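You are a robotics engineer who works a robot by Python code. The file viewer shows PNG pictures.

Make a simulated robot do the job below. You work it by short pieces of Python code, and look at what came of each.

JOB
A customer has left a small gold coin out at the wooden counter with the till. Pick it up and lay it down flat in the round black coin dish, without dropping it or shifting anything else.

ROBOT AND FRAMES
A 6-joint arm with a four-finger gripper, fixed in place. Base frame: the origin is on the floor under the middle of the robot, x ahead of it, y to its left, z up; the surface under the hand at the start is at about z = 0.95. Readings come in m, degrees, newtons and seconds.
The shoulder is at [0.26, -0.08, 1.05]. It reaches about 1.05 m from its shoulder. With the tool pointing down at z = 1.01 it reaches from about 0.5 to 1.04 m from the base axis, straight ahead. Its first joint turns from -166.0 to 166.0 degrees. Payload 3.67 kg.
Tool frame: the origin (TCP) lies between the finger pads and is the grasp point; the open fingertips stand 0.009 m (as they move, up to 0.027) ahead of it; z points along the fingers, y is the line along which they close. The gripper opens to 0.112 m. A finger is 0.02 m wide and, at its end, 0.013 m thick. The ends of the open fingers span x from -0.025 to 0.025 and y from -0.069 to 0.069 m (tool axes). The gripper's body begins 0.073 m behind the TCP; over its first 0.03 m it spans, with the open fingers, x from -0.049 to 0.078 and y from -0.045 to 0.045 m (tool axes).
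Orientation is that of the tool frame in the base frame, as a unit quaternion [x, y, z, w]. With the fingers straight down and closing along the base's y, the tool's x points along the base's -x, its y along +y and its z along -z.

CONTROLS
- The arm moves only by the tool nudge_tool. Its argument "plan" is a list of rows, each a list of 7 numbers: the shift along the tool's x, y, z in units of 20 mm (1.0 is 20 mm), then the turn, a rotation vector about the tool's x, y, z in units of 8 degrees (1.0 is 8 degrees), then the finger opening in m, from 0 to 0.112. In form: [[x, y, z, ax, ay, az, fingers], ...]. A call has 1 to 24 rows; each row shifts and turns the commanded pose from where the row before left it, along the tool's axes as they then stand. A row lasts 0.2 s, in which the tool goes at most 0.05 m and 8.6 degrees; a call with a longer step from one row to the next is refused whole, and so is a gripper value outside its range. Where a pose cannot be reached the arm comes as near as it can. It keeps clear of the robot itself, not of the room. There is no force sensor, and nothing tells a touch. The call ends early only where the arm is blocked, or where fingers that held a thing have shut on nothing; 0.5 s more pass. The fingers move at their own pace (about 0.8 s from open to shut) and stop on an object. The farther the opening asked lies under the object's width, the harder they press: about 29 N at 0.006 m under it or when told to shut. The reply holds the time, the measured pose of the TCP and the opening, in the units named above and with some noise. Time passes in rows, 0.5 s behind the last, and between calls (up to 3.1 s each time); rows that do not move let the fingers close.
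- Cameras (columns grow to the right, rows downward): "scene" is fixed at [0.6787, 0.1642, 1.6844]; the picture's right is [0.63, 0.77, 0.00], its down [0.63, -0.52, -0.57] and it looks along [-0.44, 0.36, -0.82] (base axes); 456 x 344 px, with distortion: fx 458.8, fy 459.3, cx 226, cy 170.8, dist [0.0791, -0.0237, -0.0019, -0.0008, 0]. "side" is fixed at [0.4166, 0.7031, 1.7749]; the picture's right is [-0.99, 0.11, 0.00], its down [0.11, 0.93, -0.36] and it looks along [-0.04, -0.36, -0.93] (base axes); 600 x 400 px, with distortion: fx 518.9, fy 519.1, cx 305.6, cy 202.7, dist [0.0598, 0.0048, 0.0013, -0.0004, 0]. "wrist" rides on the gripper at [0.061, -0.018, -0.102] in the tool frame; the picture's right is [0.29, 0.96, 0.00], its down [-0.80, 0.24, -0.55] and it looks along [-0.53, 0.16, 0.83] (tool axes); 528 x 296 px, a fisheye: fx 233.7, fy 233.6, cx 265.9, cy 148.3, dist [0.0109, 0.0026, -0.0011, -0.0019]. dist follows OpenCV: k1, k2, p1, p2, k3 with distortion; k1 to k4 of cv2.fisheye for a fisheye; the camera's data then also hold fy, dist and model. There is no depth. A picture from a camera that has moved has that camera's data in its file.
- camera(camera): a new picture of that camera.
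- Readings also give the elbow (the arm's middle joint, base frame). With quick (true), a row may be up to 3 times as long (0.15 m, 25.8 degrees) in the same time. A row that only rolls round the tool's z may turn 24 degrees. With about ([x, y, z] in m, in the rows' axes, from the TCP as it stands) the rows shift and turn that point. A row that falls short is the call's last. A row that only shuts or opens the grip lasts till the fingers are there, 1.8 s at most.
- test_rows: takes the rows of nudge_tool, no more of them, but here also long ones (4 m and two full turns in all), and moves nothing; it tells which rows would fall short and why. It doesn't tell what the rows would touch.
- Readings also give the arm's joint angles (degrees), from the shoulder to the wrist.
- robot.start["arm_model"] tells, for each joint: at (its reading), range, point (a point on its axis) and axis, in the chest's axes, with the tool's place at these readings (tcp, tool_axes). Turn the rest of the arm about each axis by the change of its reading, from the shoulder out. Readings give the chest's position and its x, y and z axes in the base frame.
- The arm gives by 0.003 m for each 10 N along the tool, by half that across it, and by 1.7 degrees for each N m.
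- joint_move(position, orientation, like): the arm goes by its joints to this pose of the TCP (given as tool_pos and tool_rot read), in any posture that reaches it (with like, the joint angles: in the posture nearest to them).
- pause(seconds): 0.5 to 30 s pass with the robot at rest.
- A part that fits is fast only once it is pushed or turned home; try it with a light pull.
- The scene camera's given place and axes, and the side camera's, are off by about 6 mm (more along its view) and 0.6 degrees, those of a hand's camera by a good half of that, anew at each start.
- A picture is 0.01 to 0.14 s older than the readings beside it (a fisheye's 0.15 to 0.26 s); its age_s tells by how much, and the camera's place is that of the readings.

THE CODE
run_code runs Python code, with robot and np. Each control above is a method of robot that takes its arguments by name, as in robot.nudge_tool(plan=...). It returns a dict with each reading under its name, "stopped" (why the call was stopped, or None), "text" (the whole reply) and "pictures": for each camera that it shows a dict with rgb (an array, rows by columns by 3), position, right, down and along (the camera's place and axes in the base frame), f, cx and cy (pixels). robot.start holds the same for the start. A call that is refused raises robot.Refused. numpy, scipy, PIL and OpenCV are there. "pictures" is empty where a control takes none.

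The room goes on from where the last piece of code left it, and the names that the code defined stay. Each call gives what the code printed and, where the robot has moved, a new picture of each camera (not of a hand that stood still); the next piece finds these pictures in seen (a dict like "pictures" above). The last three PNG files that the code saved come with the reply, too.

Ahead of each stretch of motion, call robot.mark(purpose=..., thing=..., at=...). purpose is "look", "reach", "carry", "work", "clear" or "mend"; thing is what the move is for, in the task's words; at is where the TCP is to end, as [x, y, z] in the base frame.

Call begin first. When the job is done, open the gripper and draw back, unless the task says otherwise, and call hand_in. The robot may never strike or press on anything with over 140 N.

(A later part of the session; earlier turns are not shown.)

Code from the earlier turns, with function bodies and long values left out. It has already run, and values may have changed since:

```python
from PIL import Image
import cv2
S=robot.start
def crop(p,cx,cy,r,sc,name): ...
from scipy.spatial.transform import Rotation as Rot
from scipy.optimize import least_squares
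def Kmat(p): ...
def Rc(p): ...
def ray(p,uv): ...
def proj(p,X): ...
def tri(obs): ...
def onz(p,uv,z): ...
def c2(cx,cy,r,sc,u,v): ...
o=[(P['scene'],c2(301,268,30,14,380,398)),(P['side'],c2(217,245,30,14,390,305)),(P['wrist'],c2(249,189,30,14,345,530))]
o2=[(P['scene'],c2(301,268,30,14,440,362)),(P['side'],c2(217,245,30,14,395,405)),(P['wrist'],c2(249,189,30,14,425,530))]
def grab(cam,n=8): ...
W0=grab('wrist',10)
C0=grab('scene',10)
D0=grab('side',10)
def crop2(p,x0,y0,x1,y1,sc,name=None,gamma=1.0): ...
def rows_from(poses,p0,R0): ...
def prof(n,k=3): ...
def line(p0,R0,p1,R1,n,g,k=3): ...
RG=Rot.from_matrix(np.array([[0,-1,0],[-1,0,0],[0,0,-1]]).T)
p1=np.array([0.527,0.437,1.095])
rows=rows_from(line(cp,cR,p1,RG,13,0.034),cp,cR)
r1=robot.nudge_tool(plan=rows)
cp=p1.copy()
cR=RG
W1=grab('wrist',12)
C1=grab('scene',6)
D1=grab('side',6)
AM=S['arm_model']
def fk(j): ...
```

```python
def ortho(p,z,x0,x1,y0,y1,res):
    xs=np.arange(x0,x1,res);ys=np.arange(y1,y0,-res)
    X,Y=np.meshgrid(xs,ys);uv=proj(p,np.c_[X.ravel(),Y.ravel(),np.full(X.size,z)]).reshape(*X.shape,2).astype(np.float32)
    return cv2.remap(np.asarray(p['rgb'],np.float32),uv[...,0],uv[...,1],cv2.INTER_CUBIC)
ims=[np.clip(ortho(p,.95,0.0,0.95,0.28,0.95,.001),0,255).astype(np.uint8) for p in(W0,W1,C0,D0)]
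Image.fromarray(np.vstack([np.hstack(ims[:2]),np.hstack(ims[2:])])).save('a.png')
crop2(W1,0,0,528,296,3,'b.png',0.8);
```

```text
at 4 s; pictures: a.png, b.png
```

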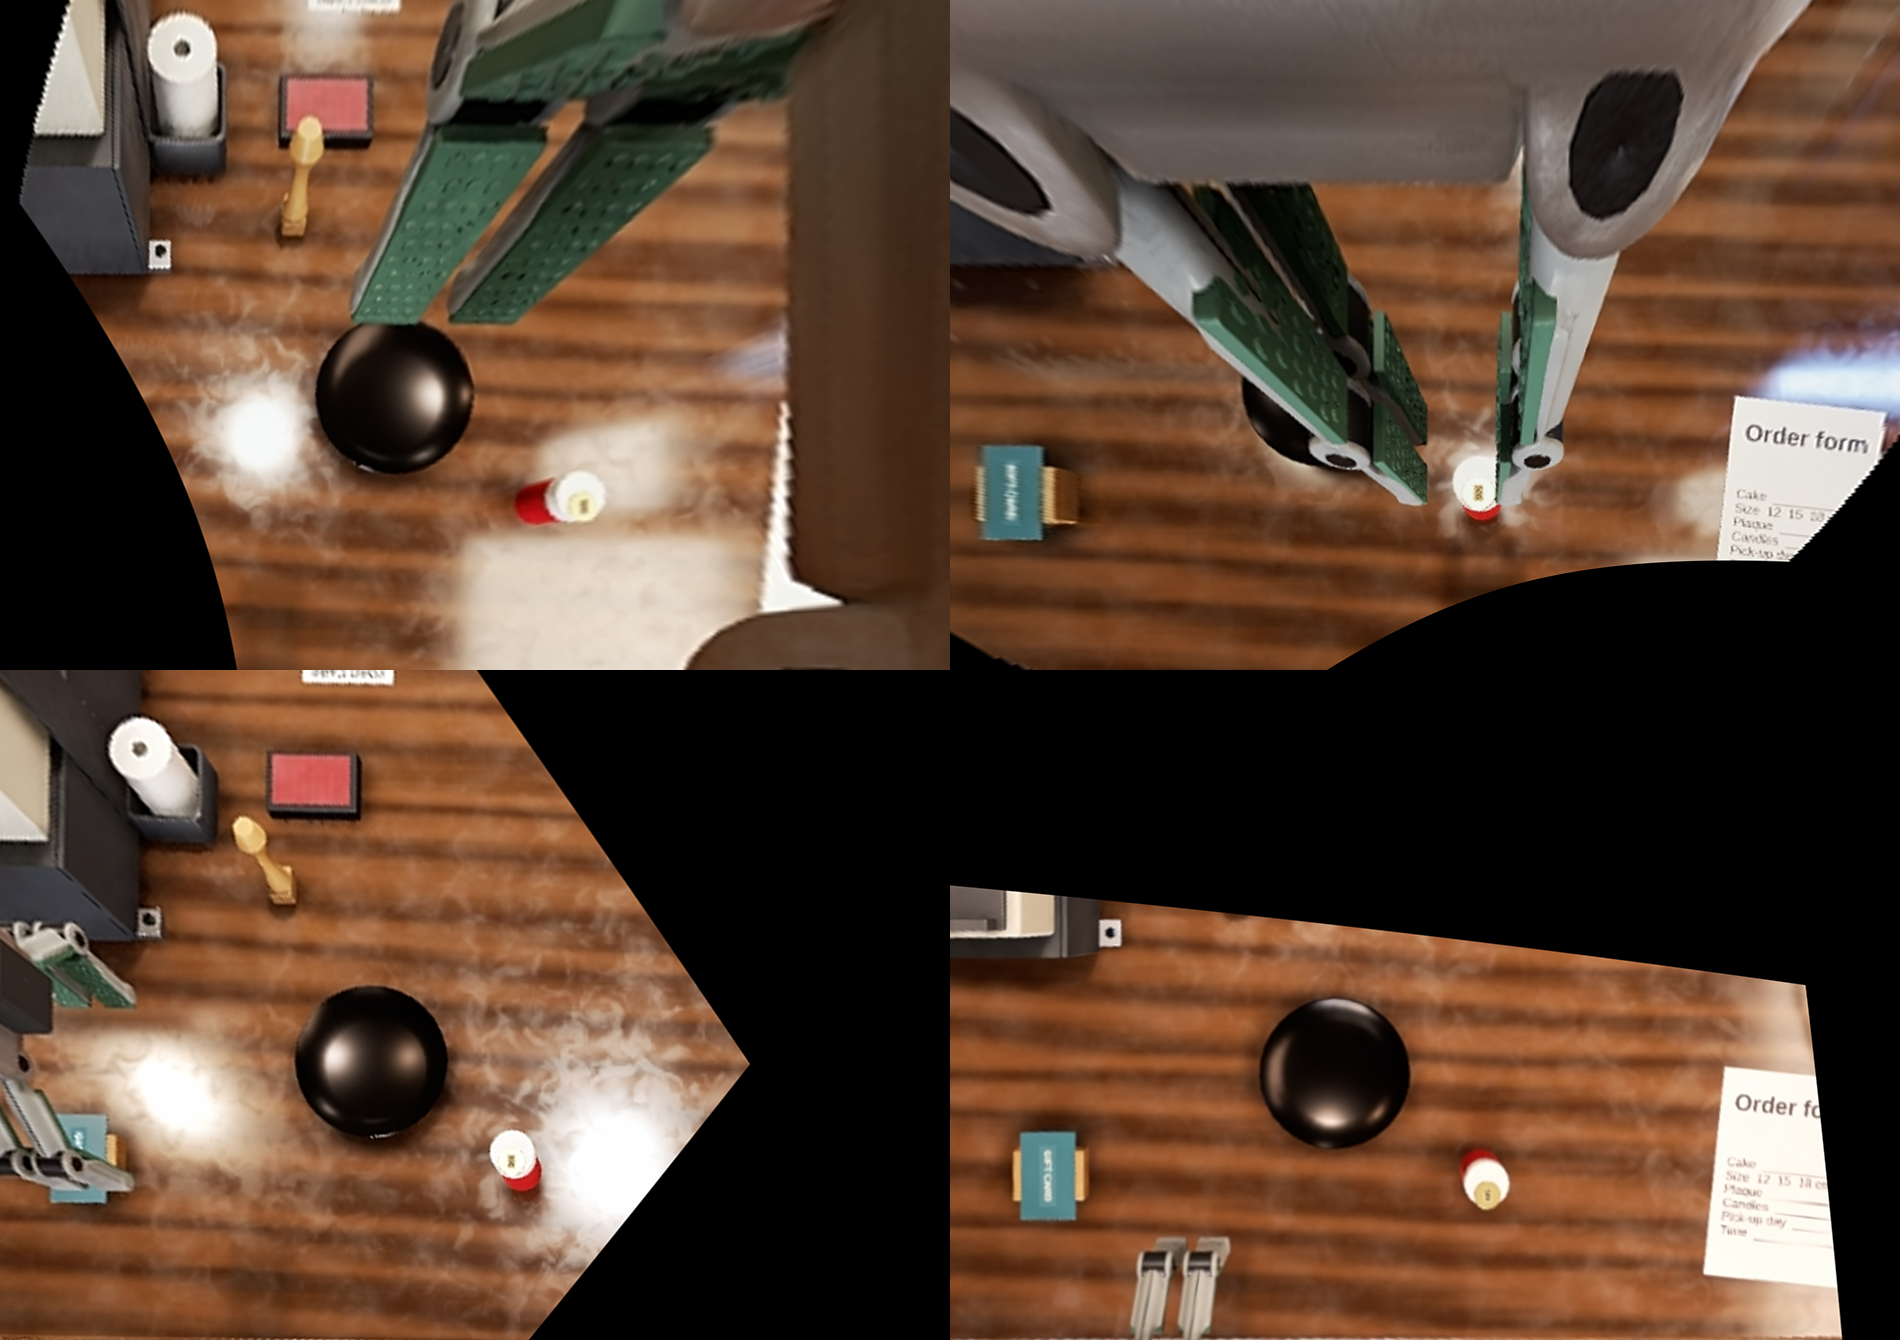

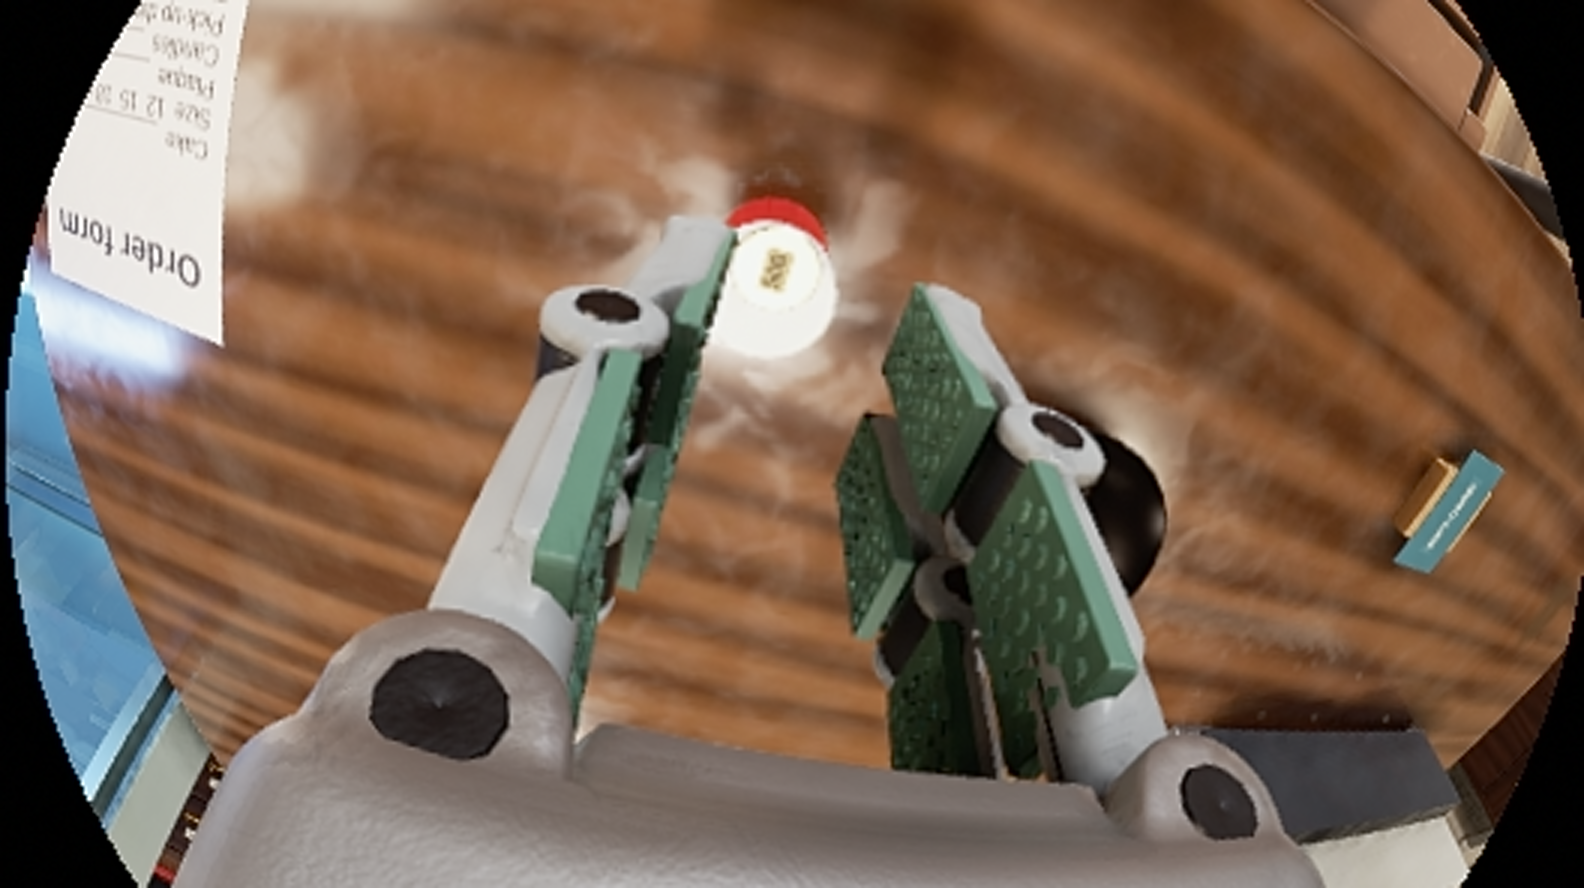

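```python
from scipy.ndimage import map_coordinates, gaussian_filter
from scipy.optimize import minimize
V={'W0':W0,'W1':W1,'C0':C0,'D0':D0,'C1':C1,'D1':D1}
def o2p(n,u,v): return proj(V[n],[u/1000,.95-v/1000,.95])
F={
'plate':({'D0':(160.5,263),'W0':(160.5,254),'C0':(149,252)},.014),
'roll':({'W0':(182,48),'C0':(140,78)},.016),
'ink':({'C0':(311,110),'W0':(327,104)},.036),
'card':({'D0':(98,506),'W1':(61,493),'C1':(79,489)},.024),
'pcorner':({'W1':(785,397),'D0':(774,397)},.018),
'ptext':({'W1':(822,436),'D0':(812,436)},.028),
'ptext2':({'W1':(803,522),'D0':(794,520)},.024),
'coin':({'W1':(528,493),'W0':(585,505),'C0':(511,491),'D0':(537,525)},.008),
}
OBS={k:{n:o2p(n,*uv) for n,uv in d.items()} for k,(d,_) in F.items()}
def samp(p,uv,ch=None):
    g=p['rgb'].mean(2) if ch is None else p['rgb']@np.array(ch,float)
    return map_coordinates(g,[uv[:,1],uv[:,0]],order=3,mode='nearest')
from scipy.ndimage import spline_filter
_sp={}
def spl(p,ch=(.3,.59,.11),sig=0):
    key=(id(p['rgb']),tuple(ch),sig)
    if key not in _sp:
        g=p['rgb']@np.array(ch,float)
        if sig: g=gaussian_filter(g,sig)
        _sp[key]=spline_filter(g,3)
    return _sp[key]
def samp(p,uv,ch=(.3,.59,.11),sig=0): return map_coordinates(spl(p,ch,sig),[uv[:,1],uv[:,0]],order=3,mode='nearest',prefilter=False)
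def refine(pa,ua,pb,ub,z,r):
    g=np.linspace(-r,r,41);G=np.array([(a,b,0) for a in g for b in g if a*a+b*b<=r*r*1.3])
    A=samp(pa,proj(pa,onz(pa,ua,z)+G),sig=.6);A=(A-A.mean())/A.std()
    B0=proj(pb,onz(pb,ub,z)+G)
    def f(d):
        B=samp(pb,B0+d,sig=.6);return -np.mean(A*(B-B.mean())/B.std())
    s=minimize(f,[0,0],method='Nelder-Mead',options=dict(initial_simplex=[[0,0],[.4,0],[0,.4]],xatol=.005))
    return ub+s.x,s.x,-s.fun
for k,d in OBS.items():
    X,_=tri([(V[n],uv) for n,uv in d.items()]);ns=list(d)
    for n in ns[1:]:
        d[n],dx,c=refine(V[ns[0]],d[ns[0]],V[n],d[n],X[2],F[k][1]);print(k,n,dx.round(2),round(c,2))
    print(k,tri([(V[n],uv) for n,uv in d.items()]))
def edgepts(p,pts,nrm,w=2.5,ch=(.3,.59,.11),sign=0):
    t=np.arange(-w,w+.001,.05);out=[]
    for q,n in zip(pts,nrm):
        v=samp(p,q+t[:,None]*n,ch,.5);g=np.gradient(v)
        g=np.abs(g) if sign==0 else g*sign
        i=g.argmax()
        if 0<i<len(t)-1: out.append(q+t[i]*n)
    return np.array(out)
def seg(p,a,b,w=2,ch=(.3,.59,.11),sign=0,m=.12):
    a=np.array(a,float);b=np.array(b,float);L=np.linalg.norm(b-a);d=(b-a)/L
    s=np.linspace(m,1-m,int(L*(1-2*m)));return edgepts(p,a+s[:,None]*(b-a),[np.array([-d[1],d[0]])]*len(s),w,ch,sign)
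def show(p,x0,y0,x1,y1,sc,sets,name,gamma=.8):
    a=crop2(p,x0,y0,x1,y1,sc,None,gamma).copy()
    cols=[(255,0,255),(0,80,255),(0,200,0),(255,0,0),(0,220,220)]
    for i,s in enumerate(sets):
        for u,v in np.reshape(s,(-1,2)): cv2.circle(a,(int(round((u-x0+.5)*sc-.5)),int(round((v-y0+.5)*sc-.5))),2,cols[i%5],-1)
    Image.fromarray(a).save(name)
GR=(-1,1,0)
E0={'Ln':seg(W0,(166.6,68.1),(162.6,104.1)),'Lf':seg(W0,(161.2,120.2),(160.1,148.8)),
    'Rn':seg(W0,(372.4,127.8),(356.2,154.8),ch=GR),'Rf':seg(W0,(349.2,168.1),(334.8,190.5)),
    'Rn_in':seg(W0,(356.2,154.8),(388,211),ch=GR),'Rf_out':seg(W0,(334.8,190.5),(354,246)),'Ln_in':seg(W0,(162.6,104.1),(123,146))}
show(W0,100,55,410,255,5,list(E0.values()),'a.png')
crop2(W1,275,85,345,220,10,'b.png',0.6);crop2(W1,195,65,265,200,10,'c.png',0.6);
```

```text
plate W0 [0.3  0.09] 0.82
plate C0 [0.37 0.13] 0.79
plate (array([0.16287316, 0.68652909, 0.96402929]), [array([ 1.21, -0.69]), array([0.78, 0.46]), array([0.34, 1.09])])
roll C0 [-0.42 -0.11] 0.98
roll (array([0.19052011, 0.80416356, 1.01825625]), [array([0.62, 0.11]), array([-0.11,  0.63])])
ink W0 [-7.76 10.68] 0.73
ink (array([0.33948739, 0.78697913, 1.0001938 ]), [array([-1.03,  2.51]), array([2.3, 0.9])])
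card W1 [-0.32  0.22] 0.97
card C1 [-0.1  -0.04] 0.59
card (array([0.10381157, 0.45048209, 0.97350851]), [array([ 1.86, -0.73]), array([0.54, 0.72]), array([1.25, 1.89])])
pcorner D0 [-0.42 -0.38] 1.0
pcorner (array([0.77684929, 0.55093181, 0.95363453]), [array([2.26, 0.97]), array([-2.48, -1.07])])
ptext D0 [0.69 0.36] 0.98
ptext (array([0.81273538, 0.51293297, 0.95393746]), [array([2.18, 1.23]), array([-2.36, -1.42])])
ptext2 D0 [0.51 0.63] 0.9
ptext2 (array([0.7946856 , 0.42924938, 0.95377279]), [array([2.09, 1.71]), array([-1.99, -1.65])])
coin W0 [-0.54 -0.65] 0.96
coin C0 [-0.23  0.03] 0.98
coin D0 [-0.16 -0.01] 0.86
coin (array([0.52851178, 0.43840321, 1.00290902]), [array([3.81, 0.41]), array([ 1.93, -0.16]), array([2.97, 2.25]), array([ 0.51, -2.75])])
at 4 s; pictures: a.png, b.png, c.png
```

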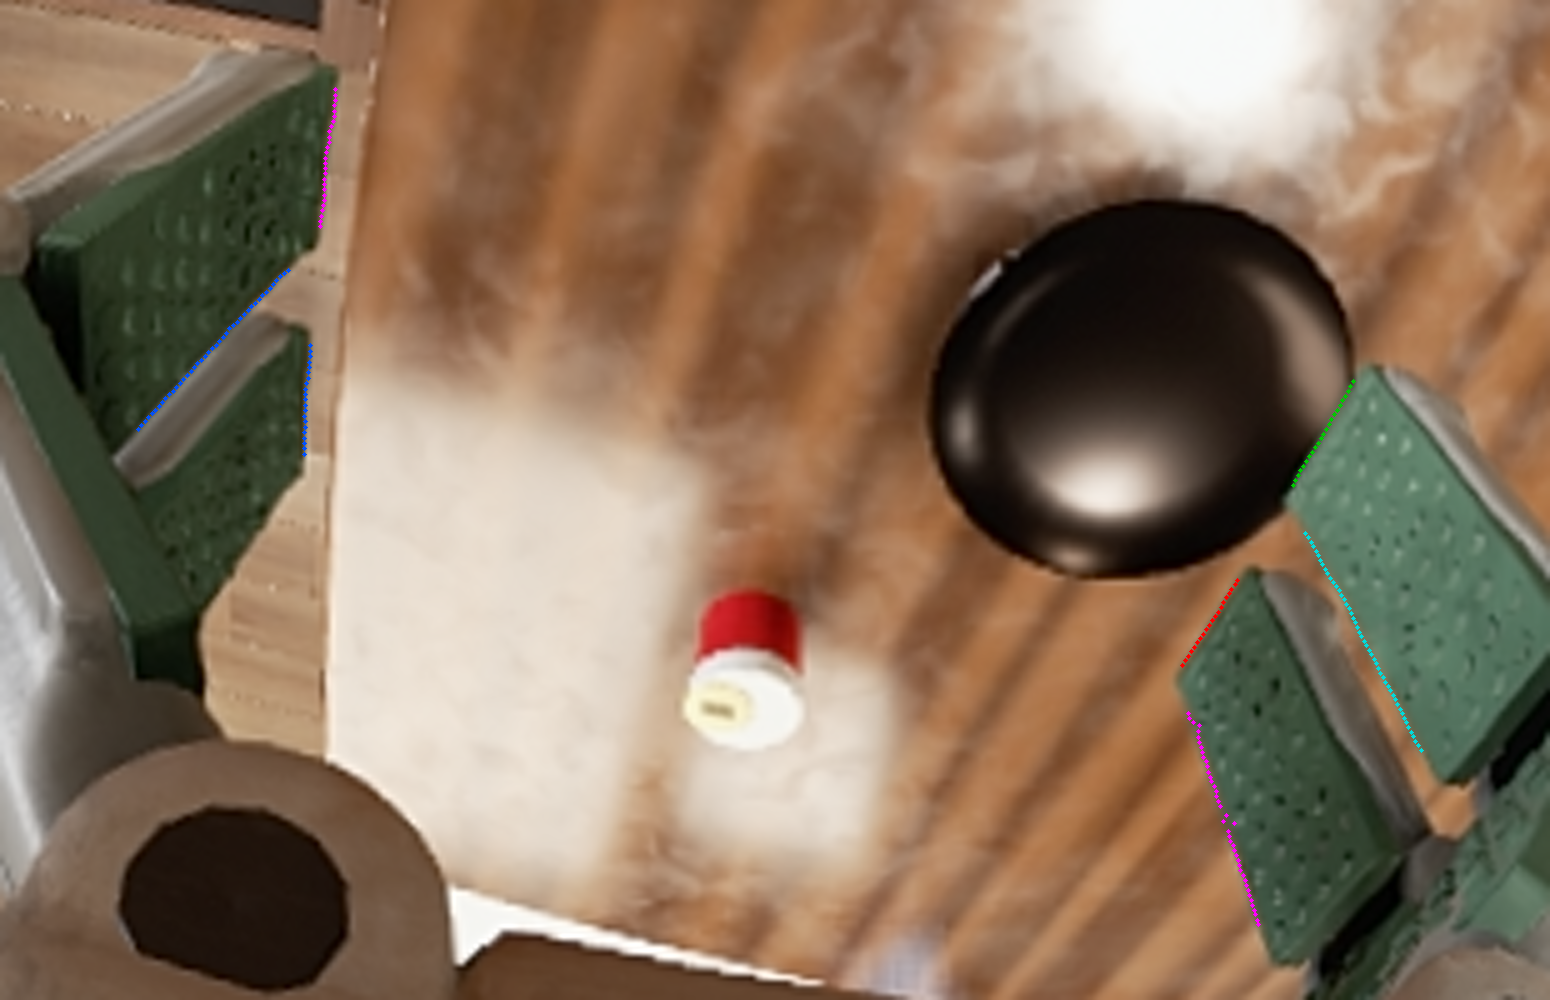

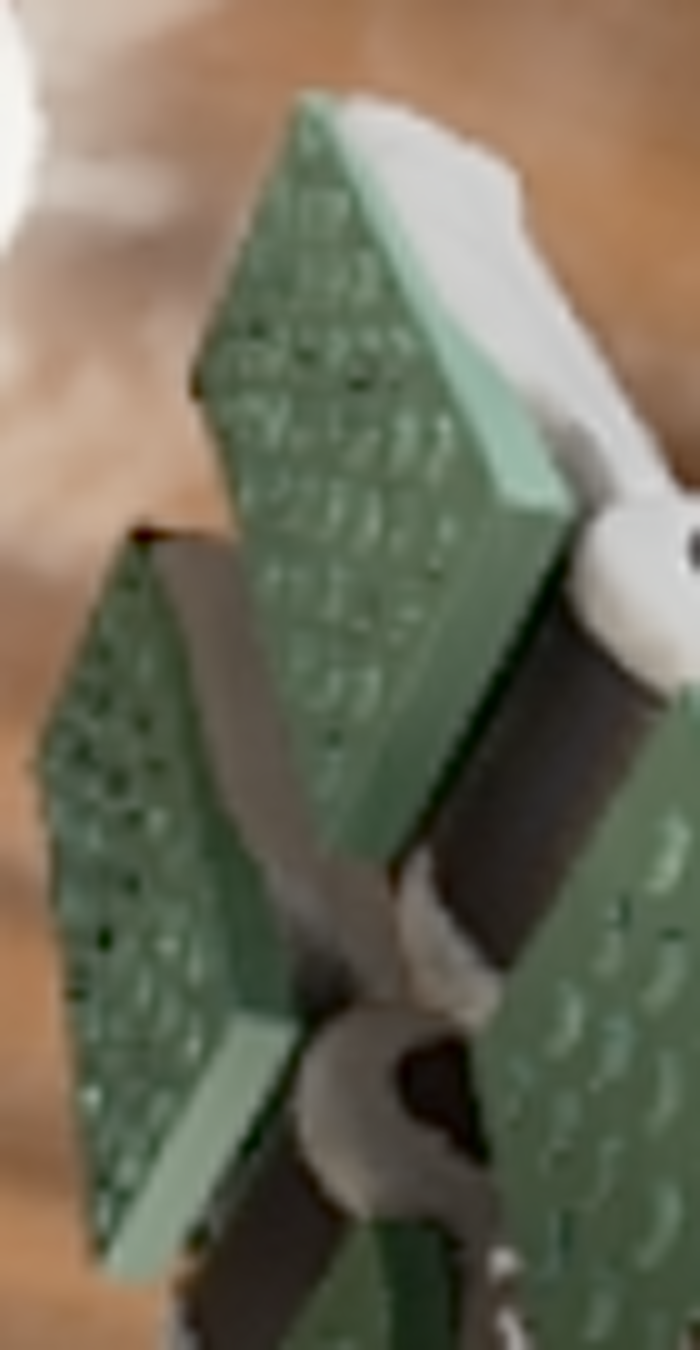

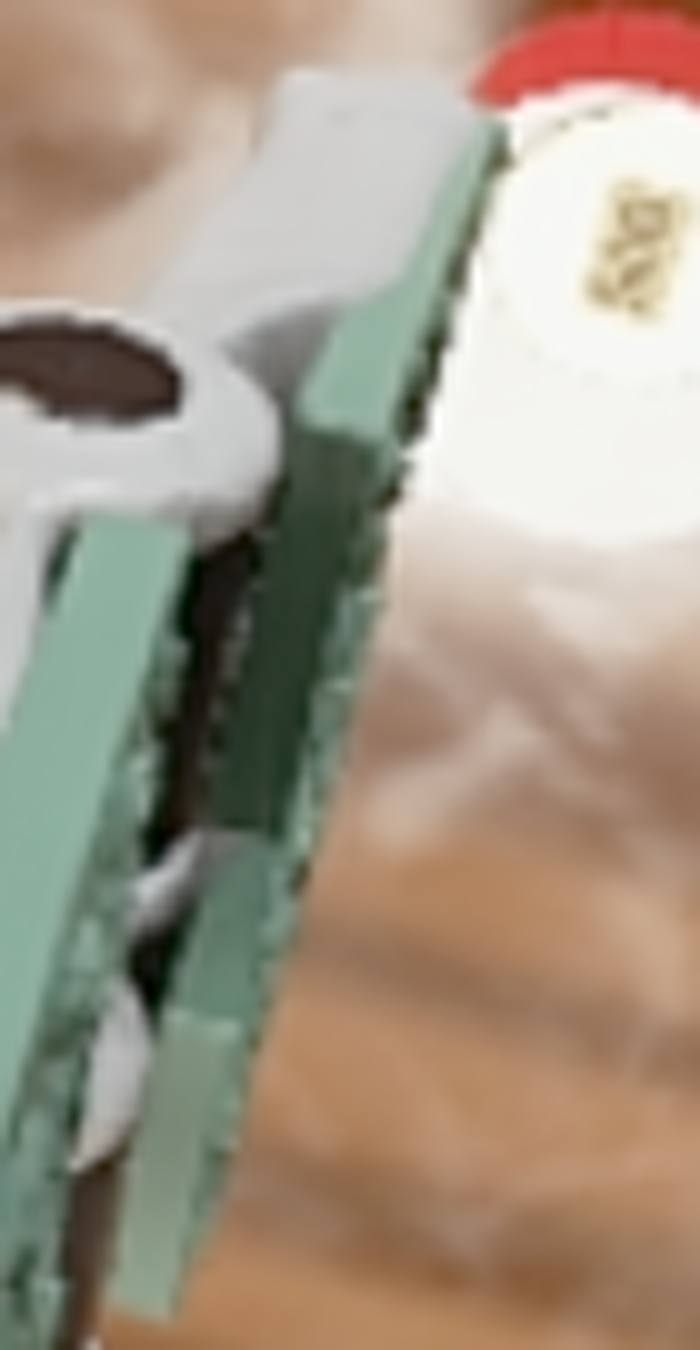

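```python
OBS['ink']={'C0':o2p('C0',311,110),'W0':o2p('W0',327,104)}
OBS['card']['C1']=o2p('C1',79,489)
# finger obs: (view, kind, xindex or side sign, ysign, uv, sigma)
FO=[]
def addf(n,kind,ys,lst,sg=.4):
    for i,uv in lst.items(): FO.append((n,kind,i,ys,np.array(uv,float),sg))
addf('W0','tip',-1,{0:(166.6,68.1),1:(162.6,104.1),2:(161.2,120.2),3:(160.1,148.8)})
addf('W0','tip',1,{0:(372.4,127.8),1:(356.2,154.8),2:(349.2,168.1),3:(334.8,190.5)})
addf('W0','top',-1,{0:(115.6,104.5)},.6);addf('W0','top',1,{0:(412.8,180.2),1:(387.4,210.9),2:(375.2,224.9),3:(354.2,246.6)},.6)
addf('W1','tip',1,{0:(305.0,93.5),1:(293.3,123.0),2:(287.6,137.3),3:(277.8,160.7)});addf('W1','tip',-1,{0:(244.8,76.3)})
addf('W1','top',1,{0:(324.5,134.8),1:(307,170.3),2:(298.5,186.3),3:(284.7,211.7)},.5)
addf('W1','top',-1,{0:(233,108.5),1:(222.2,148.3),2:(218.1,166.7),3:(211.2,196.7)},.5)
addf('W1','mid',-1,{1:(201.8,100.8)});addf('W1','mid',1,{1:(352.2,142.5)});addf('W0','mid',-1,{1:(83.2,98.5)});addf('W0','mid',1,{1:(434.1,188.4)})
addf('W1','base',-1,{1:(145.8,233.6)},.7);addf('W1','base',1,{1:(405.5,266.8)},.7)
addf('C0','mid',-1,{-1:(152.3,117.3)},.25);addf('C0','mid',1,{-1:(234.5,71)},.25);addf('C0','base',-1,{-1:(176,82)},.25)
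addf('C0','tip',1,{3:(227.3,99),2:(218.9,91),1:(214.8,87),0:(206.8,79.5)})
addf('C1','mid',-1,{1:(306.8,259.1)},.25);addf('C1','base',-1,{1:(312.6,239.3)},.25);addf('C1','mid',1,{1:(276.2,227)},.4);addf('C1','tip',-1,{0:(296.7,267.4)},.6)
addf('D1','mid',1,{-1:(225.9,221.8)},.25);addf('D1','tip',-1,{3:(197.2,236.2)});addf('D1','tip',1,{3:(222,232.8)},.6);addf('D1','base',1,{-1:(217.6,207.7)},.35);addf('D1','base',-1,{-1:(172,213)},.5)
# dish outline
DE={}
for n,(u,v,r) in {'W0':(394.5,395.5,78),'C0':(371.5,391.5,76),'D0':(385,403,75)}.items():
    a=np.radians(np.arange(0,360,8.)); 
    if n=='W0': a=a[(np.sin(a)>-.75)]
    pts=np.array([o2p(n,u+r*np.cos(t),v+r*np.sin(t)) for t in a]);c=o2p(n,u,v);nr=pts-c;nr/=np.linalg.norm(nr,axis=1)[:,None]
    DE[n]=edgepts(V[n],pts,nr,2,sign=1)
# tool pose estimates
m_p=np.array([.0615,-.0184,-.1018]); m_R=Rot.from_matrix(np.mean([Rot.from_quat(r['tool_rot']).inv().apply(Rc(w)) for r,w in((S,W0),(r1,W1))],0).T)
def toolest(r,w):
    t,R=fk(r['joint angles']);A=np.array(S['chest axes']).T
    Ra=Rot.from_quat(r['tool_rot']);Rb=Rot.from_matrix(Rc(w).T)*m_R.inv();Rf=Rot.from_matrix(A@R)
    Rm=Rot.concatenate([Ra,Rb,Rf]).mean()
    ps=np.array([r['tool_pos'],w['position']-Rb.apply(m_p),A@t+S['chest position']+np.array([.0015,.0012,-.001])])
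    return ps.mean(0),Rm,ps
TP={};GAP={0:.112,1:.0342}
for i,(r,w) in enumerate(((S,W0),(r1,W1))):
    a,b,c=toolest(r,w);TP[i]=(a,b);print(c,b.as_quat())
class Par:
    def __init__(s): s.i={};s.x=[];s.sg=[]
    def add(s,k,v,sg):
        v=np.atleast_1d(v);s.i[k]=slice(len(s.x),len(s.x)+len(v));s.x+=list(v);s.sg+=list(np.broadcast_to(sg,v.shape))
    def un(s,x): return {k:x[v] for k,v in s.i.items()}
def mkpar():
    pr=Par()
    for c,a,b in(('C',.005,.008),('D',.005,.008),('W',.0025,.005)): pr.add(c+'p',np.zeros(3),a);pr.add(c+'r',np.zeros(3),b)
    for i in TP: pr.add(f'Tp{i}',np.zeros(3),.0004);pr.add(f'Tr{i}',np.zeros(3),.0012)
    pr.add('xo',.025,.001);pr.add('xi',.005,.001);pr.add('g0',.056,.001);pr.add('g1',.0171,.0002);pr.add('gy',0,.001);pr.add('gyt',0,.001);pr.add('z0',.009,.0004);pr.add('z1',.0265,.0005)
    pr.add('len',.035,.02);pr.add('mid',[.026,.012,.04],.02);pr.add('base',[.027,.025,-.07],.02)
    pr.add('dish',[.383,.549,.965,.073],.05)
    for k,d in OBS.items(): pr.add(k,tri([(V[n],uv) for n,uv in d.items()])[0],.1)
    return pr
def tool(q,i): return TP[i][0]+q[f'Tp{i}'],TP[i][1]*Rot.from_rotvec(q[f'Tr{i}'])
def cam(q,n):
    p=dict(V[n])
    if n[0]=='W':
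        t,R=tool(q,int(n[1:]));p['position']=t+R.apply(m_p+q['Wp']);M=(R*m_R*Rot.from_rotvec(q['Wr'])).as_matrix().T
    else:
        p['position']=p['position']+q[n[0]+'p'];M=(Rot.from_matrix(Rc(p).T)*Rot.from_rotvec(q[n[0]+'r'])).as_matrix().T
    p['right'],p['down'],p['along']=M;return p
def fpt(q,i,kind,ix,ys):
    j=min(i,1);g=q[f'g{j}'][0];z=q[f'z{j}'][0]
    if kind in('tip','top'):
        x=[q['xo'][0],q['xi'][0],-q['xi'][0],-q['xo'][0]][ix]
        return np.array([x,ys*(g+q['gy'][0]),z]) if kind=='tip' else np.array([x,ys*(g+q['gyt'][0]),z-q['len'][0]])
    if kind=='mid': m=q['mid'];return np.array([ix*m[0],ys*(g+m[1]),z-m[2]])
    m=q['base'];return np.array([ix*m[0],ys*m[1],m[2]])
EXTRA=[]
def res(x,pr,verbose=False):
    q=pr.un(x);cs={n:cam(q,n) for n in V};out=[(x-pr.x)/pr.sg]
    for k,d in OBS.items():
        for n,uv in d.items():
            e=proj(cs[n],q[k])-uv;out.append(e/(.6 if (k,n)==('card','C1') else .25))
            if verbose: print(k,n,e.round(2))
    for n,kind,ix,ys,uv,sg in FO:
        i=int(n[1:]);t,R=tool(q,i);e=proj(cs[n],t+R.apply(fpt(q,i,kind,ix,ys)))-uv;out.append(e/sg)
        if verbose: print(n,kind,ix,ys,e.round(2))
    for n,pts in DE.items():
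        X=onz(cs[n],pts,q['dish'][2]);e=np.linalg.norm(X[:,:2]-q['dish'][:2],axis=1)-q['dish'][3];out.append(e/.0015)
        if verbose: print('dish',n,e.mean(),e.std())
    out.append([(q['pcorner'][2]-q['ptext'][2])/.0001,(q['ptext2'][2]-q['ptext'][2])/.0001])
    for f in EXTRA: out.append(f(q,cs,verbose))
    return np.concatenate(out)
def solve(verbose=True):
    pr=mkpar();s=least_squares(res,np.array(pr.x),args=(pr,),x_scale=.001,loss='soft_l1',f_scale=2)
    res(s.x,pr,verbose);Cv=np.linalg.inv(s.jac.T@s.jac);q=pr.un(s.x);sd=pr.un(np.sqrt(np.diag(Cv)))
    for k in q: print(k,(q[k]*1000).round(2),(sd[k]*1000).round(2))
    i=max(TP)
    def rel(x):
        q=pr.un(x);t,R=tool(q,i);return R.inv().apply(q['coin']-t)-[0,0,q['z1'][0]]
    J=np.array([(rel(s.x+1e-6*e)-rel(s.x))/1e-6 for e in np.eye(len(s.x))]).T
    print('coin top rel. tip centre (tool axes, mm)',rel(s.x)*1000,np.sqrt(np.diag(J@Cv@J.T))*1000)
    return q
q=solve()
```

```text
[[0.2908     0.4081     1.1987    ]
 [0.29059037 0.40686638 1.19882778]
 [0.29079033 0.40802746 1.19867916]] [ 1.95203110e-04 -9.99999776e-01 -3.53864170e-04  5.34004723e-04]
[[0.5265     0.436      1.0956    ]
 [0.52675208 0.43406861 1.09573989]
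 [0.52630469 0.43527315 1.09629993]] [ 0.70752712 -0.70668456 -0.00105698  0.00109405]
plate D0 [ 0.04 -0.02]
plate W0 [-0.04  0.02]
plate C0 [ 0.04 -0.  ]
roll W0 [0.12 0.01]
roll C0 [-0.01  0.12]
ink C0 [ 0.02 -0.08]
ink W0 [-0.09 -0.03]
card D0 [ 0.01 -0.07]
card W1 [-0.08 -0.04]
card C1 [ 0.21 -0.4 ]
pcorner W1 [0.14 0.02]
pcorner D0 [-0.11 -0.04]
ptext W1 [0.04 0.02]
ptext D0 [-0.03 -0.02]
ptext2 W1 [-0.03  0.01]
ptext2 D0 [ 0.02 -0.01]
coin W1 [-0.05  0.07]
coin W0 [-0.09 -0.02]
coin C0 [-0.01  0.07]
coin D0 [ 0.11 -0.02]
W0 tip 0 -1 [0.01 0.45]
W0 tip 1 -1 [ 0.04 -0.34]
W0 tip 2 -1 [0.1  0.19]
W0 tip 3 -1 [-0.32  0.02]
W0 tip 0 1 [ 0.2  -0.28]
W0 tip 1 1 [0.62 0.13]
W0 tip 2 1 [-0.25 -0.18]
W0 tip 3 1 [ 0.  -0.2]
W0 top 0 -1 [-0.44 -0.51]
W0 top 0 1 [-0.8   0.05]
W0 top 1 1 [-0.34  0.53]
W0 top 2 1 [-0.17  0.32]
W0 top 3 1 [0.02 0.82]
W1 tip 0 1 [0.22 0.67]
W1 tip 1 1 [ 0.27 -0.08]
W1 tip 2 1 [ 0.31 -0.59]
W1 tip 3 1 [ 0.16 -0.  ]
W1 tip 0 -1 [0.48 0.21]
W1 top 0 1 [ 0.4  -0.96]
W1 top 1 1 [-0.2  -0.51]
W1 top 2 1 [-0.09 -0.49]
W1 top 3 1 [-0.34  0.1 ]
W1 top 0 -1 [-0.75 -0.36]
W1 top 1 -1 [-0.06  0.86]
W1 top 2 -1 [-0.14  0.57]
W1 top 3 -1 [ 0.42 -0.31]
W1 mid 1 -1 [0.25 0.5 ]
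W1 mid 1 1 [0.13 0.33]
W0 mid 1 -1 [-0.29 -0.12]
W0 mid 1 1 [-0.29 -0.54]
W1 base 1 -1 [-0.01 -0.26]
W1 base 1 1 [0.12 0.15]
C0 mid -1 -1 [ 0.07 -0.04]
C0 mid -1 1 [0.33 0.02]
C0 base -1 -1 [-0.03 -0.08]
C0 tip 3 1 [-0.59 -0.38]
C0 tip 2 1 [-0.32  0.08]
C0 tip 1 1 [-0.39  0.21]
C0 tip 0 1 [-0.23  0.43]
C1 mid 1 -1 [0.19 0.03]
C1 base 1 -1 [-0.01  0.04]
C1 mid 1 1 [0.04 0.22]
C1 tip 0 -1 [-0.45 -1.65]
D1 mid -1 1 [-0.02  0.27]
D1 tip 3 -1 [ 0.03 -0.11]
D1 tip 3 1 [-0.15  0.41]
D1 base -1 1 [-0.13 -0.09]
D1 base -1 -1 [ 0.26 -0.23]
dish W0 -2.0203757279879266e-05 0.0005009590683776255
dish C0 -0.00010721413882295428 0.0008471318989563982
dish D0 7.60944630208578e-05 0.0005449690108822003
Cp [ 4.64 -2.53  5.55] [1.26 1.09 1.52]
Cr [ -4.83   1.98 -13.85] [1.62 1.56 1.63]
Dp [-1.21  2.36  6.4 ] [1.87 2.24 2.12]
Dr [ 2.16 -0.11  4.04] [2.86 2.42 1.84]
Wp [0.68 0.8  3.71] [0.32 0.15 0.56]
Wr [-2.55  5.44 -2.22] [1.65 1.17 0.86]
Tp0 [ 0.24  0.06 -0.02] [0.41 0.35 0.37]
Tr0 [-0.11  0.09  0.53] [1.12 1.11 1.12]
Tp1 [-0.26 -0.06 -0.05] [0.41 0.34 0.37]
Tr1 [ 0.13 -0.14 -0.46] [1.12 1.13 1.14]
xo [24.56] [0.13]
xi [5.08] [0.09]
g0 [55.89] [0.26]
g1 [17.18] [0.2]
gy [0.42] [0.23]
gyt [2.] [0.23]
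z0 [8.87] [0.32]
z1 [26.69] [0.34]
len [44.25] [0.26]
mid [26.06 13.18 48.12] [0.22 0.25 0.37]
base [ 26.15  28.04 -77.2 ] [0.29 0.17 0.53]
dish [384.01 549.84 967.22  74.39] [0.5  0.59 0.95 0.24]
plate [161.45 688.46 959.96] [1.02 1.16 1.46]
roll [ 188.68  807.96 1014.36] [1.04 1.96 1.6 ]
ink [320.48 828.52 964.25] [0.84 1.76 1.6 ]
card [101.62 449.39 968.88] [1.37 0.74 1.3 ]
pcorner [776.36 550.42 952.12] [1.33 0.84 1.29]
ptext [812.66 512.42 952.12] [1.49 0.8  1.29]
ptext2 [794.43 428.39 952.12] [1.45 0.69 1.3 ]
coin [529.66 439.49 999.97] [0.47 0.43 0.84]
coin top rel. tip centre (tool axes, mm) [-4.42227326 -3.69040215 69.16774449] [0.28216887 0.21652268 0.6995143 ]
at 4 s; pictures: none, as the robot has not moved
```

```python
def step(d,n,g,rv=(0,0,0),k=3):
    s=np.diff(np.r_[0,prof(n,k)])
    return [[*map(float,np.array(d)*a/.02),*map(float,np.array(rv)*a/8),float(g)] for a in s]
robot.mark(purpose='reach',thing='small gold coin',at=[0.5297,0.4395,1.025])
r2=robot.nudge_tool(plan=step([-.0044,-.0036,.061],7,.030,rv=(.15,0,0))); print(r2['text'])
W2=grab('wrist',16);C2=grab('scene',6);D2=grab('side',6)
print(toolest(r2,W2))
crop2(W2,205,60,335,190,8,'a.png',1.3);crop2(D2,165,190,260,285,10,'b.png',0.8);crop2(C2,255,215,350,310,10,'c.png',0.8);
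```

```text
clock: 5.5
tool_pos: [0.5304, 0.4416, 1.0335]
tool_rot: [0.707, -0.707, -0.001, 0.002]
finger_gap: 0.0305
joint angles: [-69.4, 27.1, 0.0, 90.1, 0.2, 62.9, -20.8]
elbow: [0.3411, 0.1353, 1.4094]
joints allow a turn about the tool's z of: [190.0, -150.0]
chest position: [0.2606, 0.0009, 1.049]
chest axes: [[1.0, 0.0, -0.0013], [0.0, 1.0, -0.0011], [0.0013, 0.0011, 1.0]]
(array([0.52960382, 0.44079413, 1.03465692]), Rotation.from_matrix(array([[ 1.24867409e-03, -9.99987926e-01, -4.75267753e-03],
                            [-9.99998727e-01, -1.24393833e-03, -9.99266596e-04],
                            [ 9.93342493e-04,  4.75391924e-03, -9.99988207e-01]])), array([[0.5304    , 0.4416    , 1.0335    ],
       [0.52930957, 0.439948  , 1.03505424],
       [0.52910188, 0.44083439, 1.03541653]]))
at 6 s; pictures: scene, wrist, side, a.png, b.png, c.png
```

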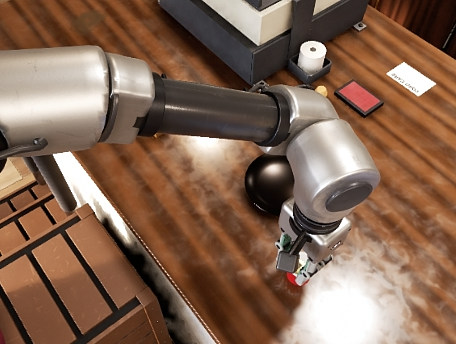

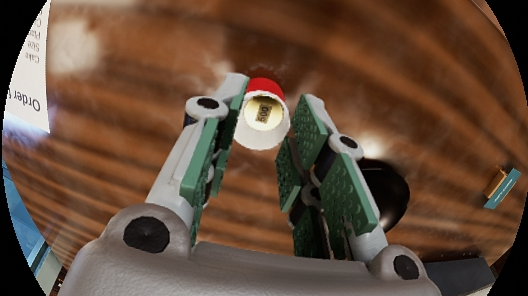

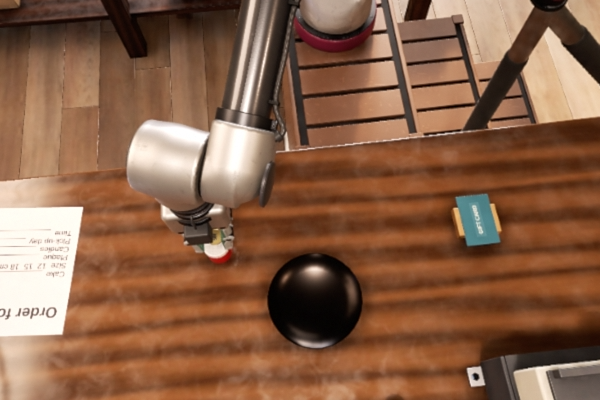

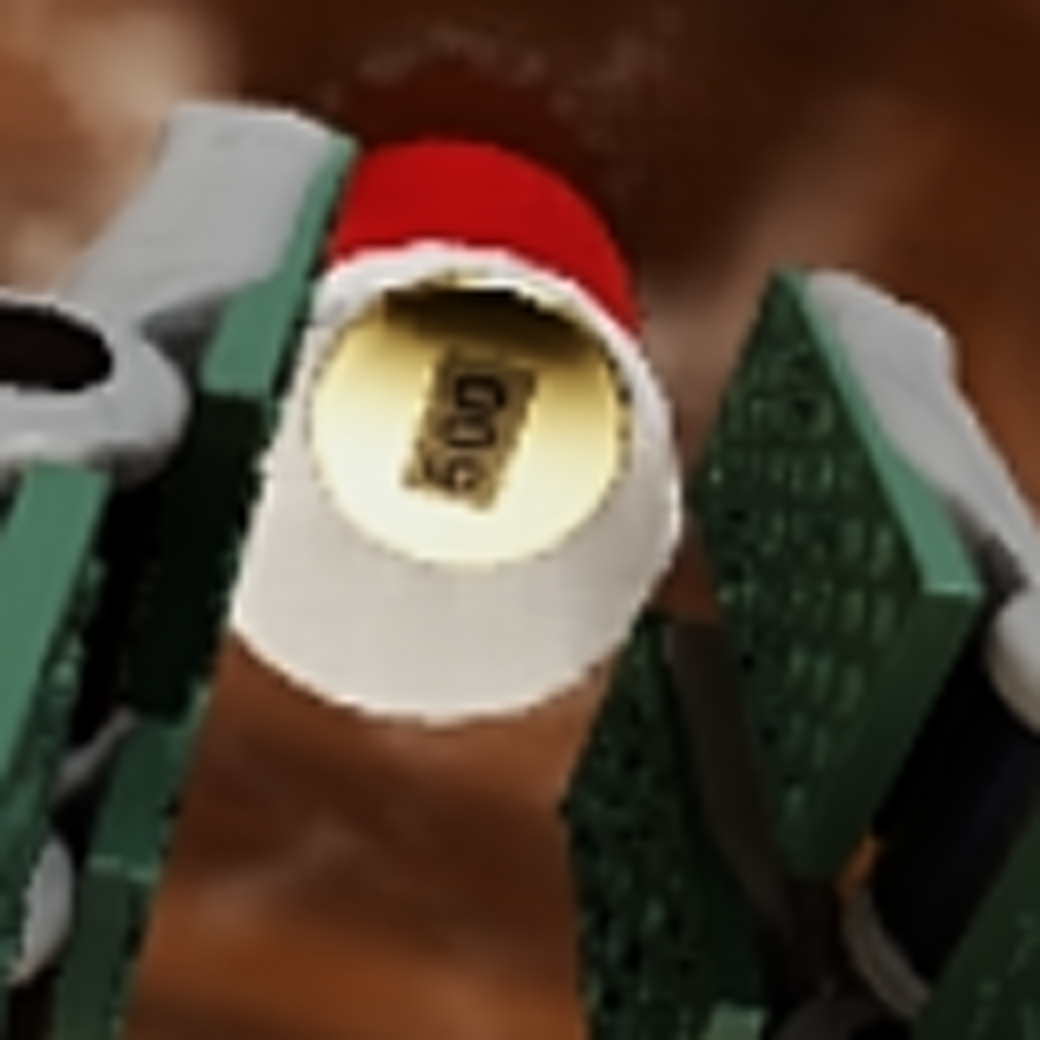

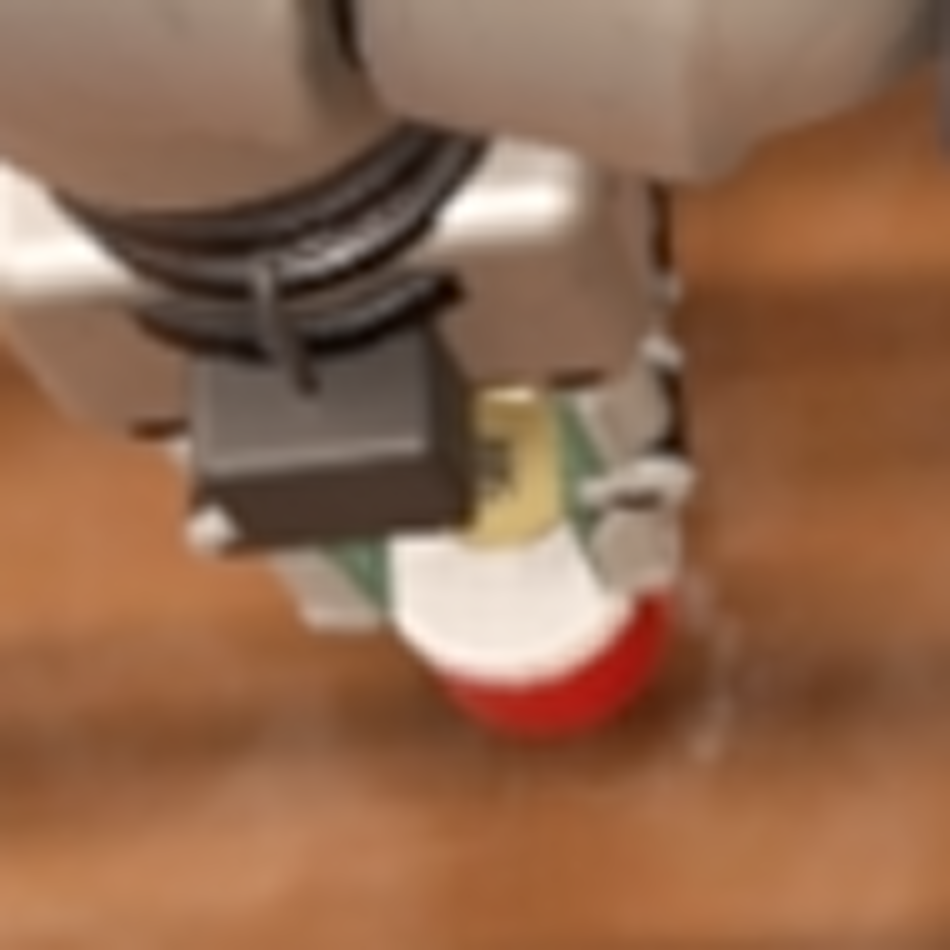

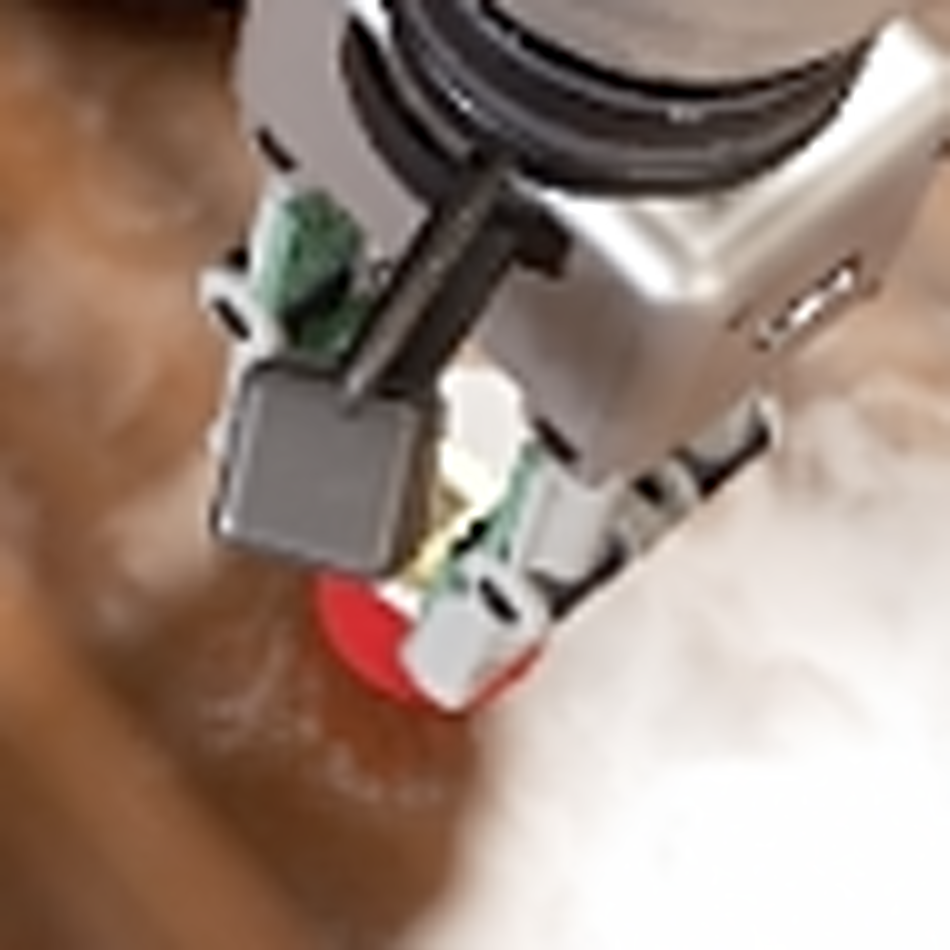

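```python
V.update(W2=W2,C2=C2,D2=D2);TP[2]=toolest(r2,W2)[:2];GAP[2]=r2['finger_gap']
q['Tp2']=np.zeros(3);q['Tr2']=np.zeros(3)
def addview(n,ref,keys):
    for k in keys:
        ca,cb=cam(q,ref),cam(q,n)
        OBS[k][n],dx,c=refine(ca,OBS[k][ref],cb,proj(cb,q[k]),q[k][2],F[k][1]);print(k,OBS[k][n].round(2),dx.round(2),round(c,2))
addview('W2','W1',['card','pcorner','ptext','coin'])
print('label centre',np.mean([(447,348),(540,372),(493,512),(402,487)],0)/8+[204.5,59.5], 'ptext2',proj(cam(q,'W2'),q['ptext2']))
addview('W2','W1',['ptext2'])
def circ(p,c,r,a0,a1,st=4,w=2.0,ch=(.3,.59,.11),sign=0):
    a=np.radians(np.arange(a0,a1,st));pts=proj(p,np.array(c)+r*np.c_[np.cos(a),np.sin(a),0*a]);nr=pts-proj(p,c);nr/=np.linalg.norm(nr,axis=1)[:,None]
    return edgepts(p,pts,nr,w,ch,sign)
def fitc(p,pts,z):
    X=onz(p,pts,z)[:,:2];s=least_squares(lambda v:np.linalg.norm(X-v[:2],axis=1)-v[2],[*X.mean(0),.015],loss='soft_l1',f_scale=.0002,x_scale=.001)
    return s.x*1000,np.std(s.fun)*1000
for n in('W2','D0','W1','W0','C0'):
    a=np.clip(ortho(cam(q,n),q['coin'][2],.4997,.5597,.415,.475,.0001),0,255); a=((a/255)**2*255).astype(np.uint8)
    ims=[a] if n=='W2' else ims+[a]
Image.fromarray(np.vstack([np.hstack(ims[:3]),np.hstack(ims[3:]+[ims[0]*0])])).save('b.png')
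w2=cam(q,'W2');cc=onz(w2,OBS['coin']['W2'],q['coin'][2])
ce=circ(w2,cc,.0125,-50,230,ch=(-1,0,1),sign=1);print(fitc(w2,ce,cc[2]),cc)
le=np.vstack([circ(w2,cc+[0,.0105,-.002],.021,35,140,w=3,sign=-1),circ(w2,cc+[0,.0105,-.002],.021,165,205,w=3,sign=-1)]);print(fitc(w2,le,cc[2]-.002))
show(W2,225,70,305,160,12,[ce,le],'a.png',1.2)
```

```text
card [503.12 189.61] [-1.44 -1.29] 0.98
pcorner [ 49.88 133.2 ] [ 2.6  -0.16] 0.96
ptext [ 27.41 100.15] [ 2.31 -1.09] 0.99
coin [263.23 113.43] [-0.31 -1.35] 0.7
label centre [263.3125  113.21875] ptext2 [26.9800719  34.47288912]
ptext2 [29.87 33.88] [ 2.89 -0.59] 0.21
(array([530.33584382, 439.00499137,  12.99930711]), np.float64(0.15857471940608087)) [0.53011576 0.43864932 0.99996554]
(array([530.39494698, 447.8803446 ,  20.06083787]), np.float64(0.19272911808382934))
at 6 s; pictures: b.png, a.png
```

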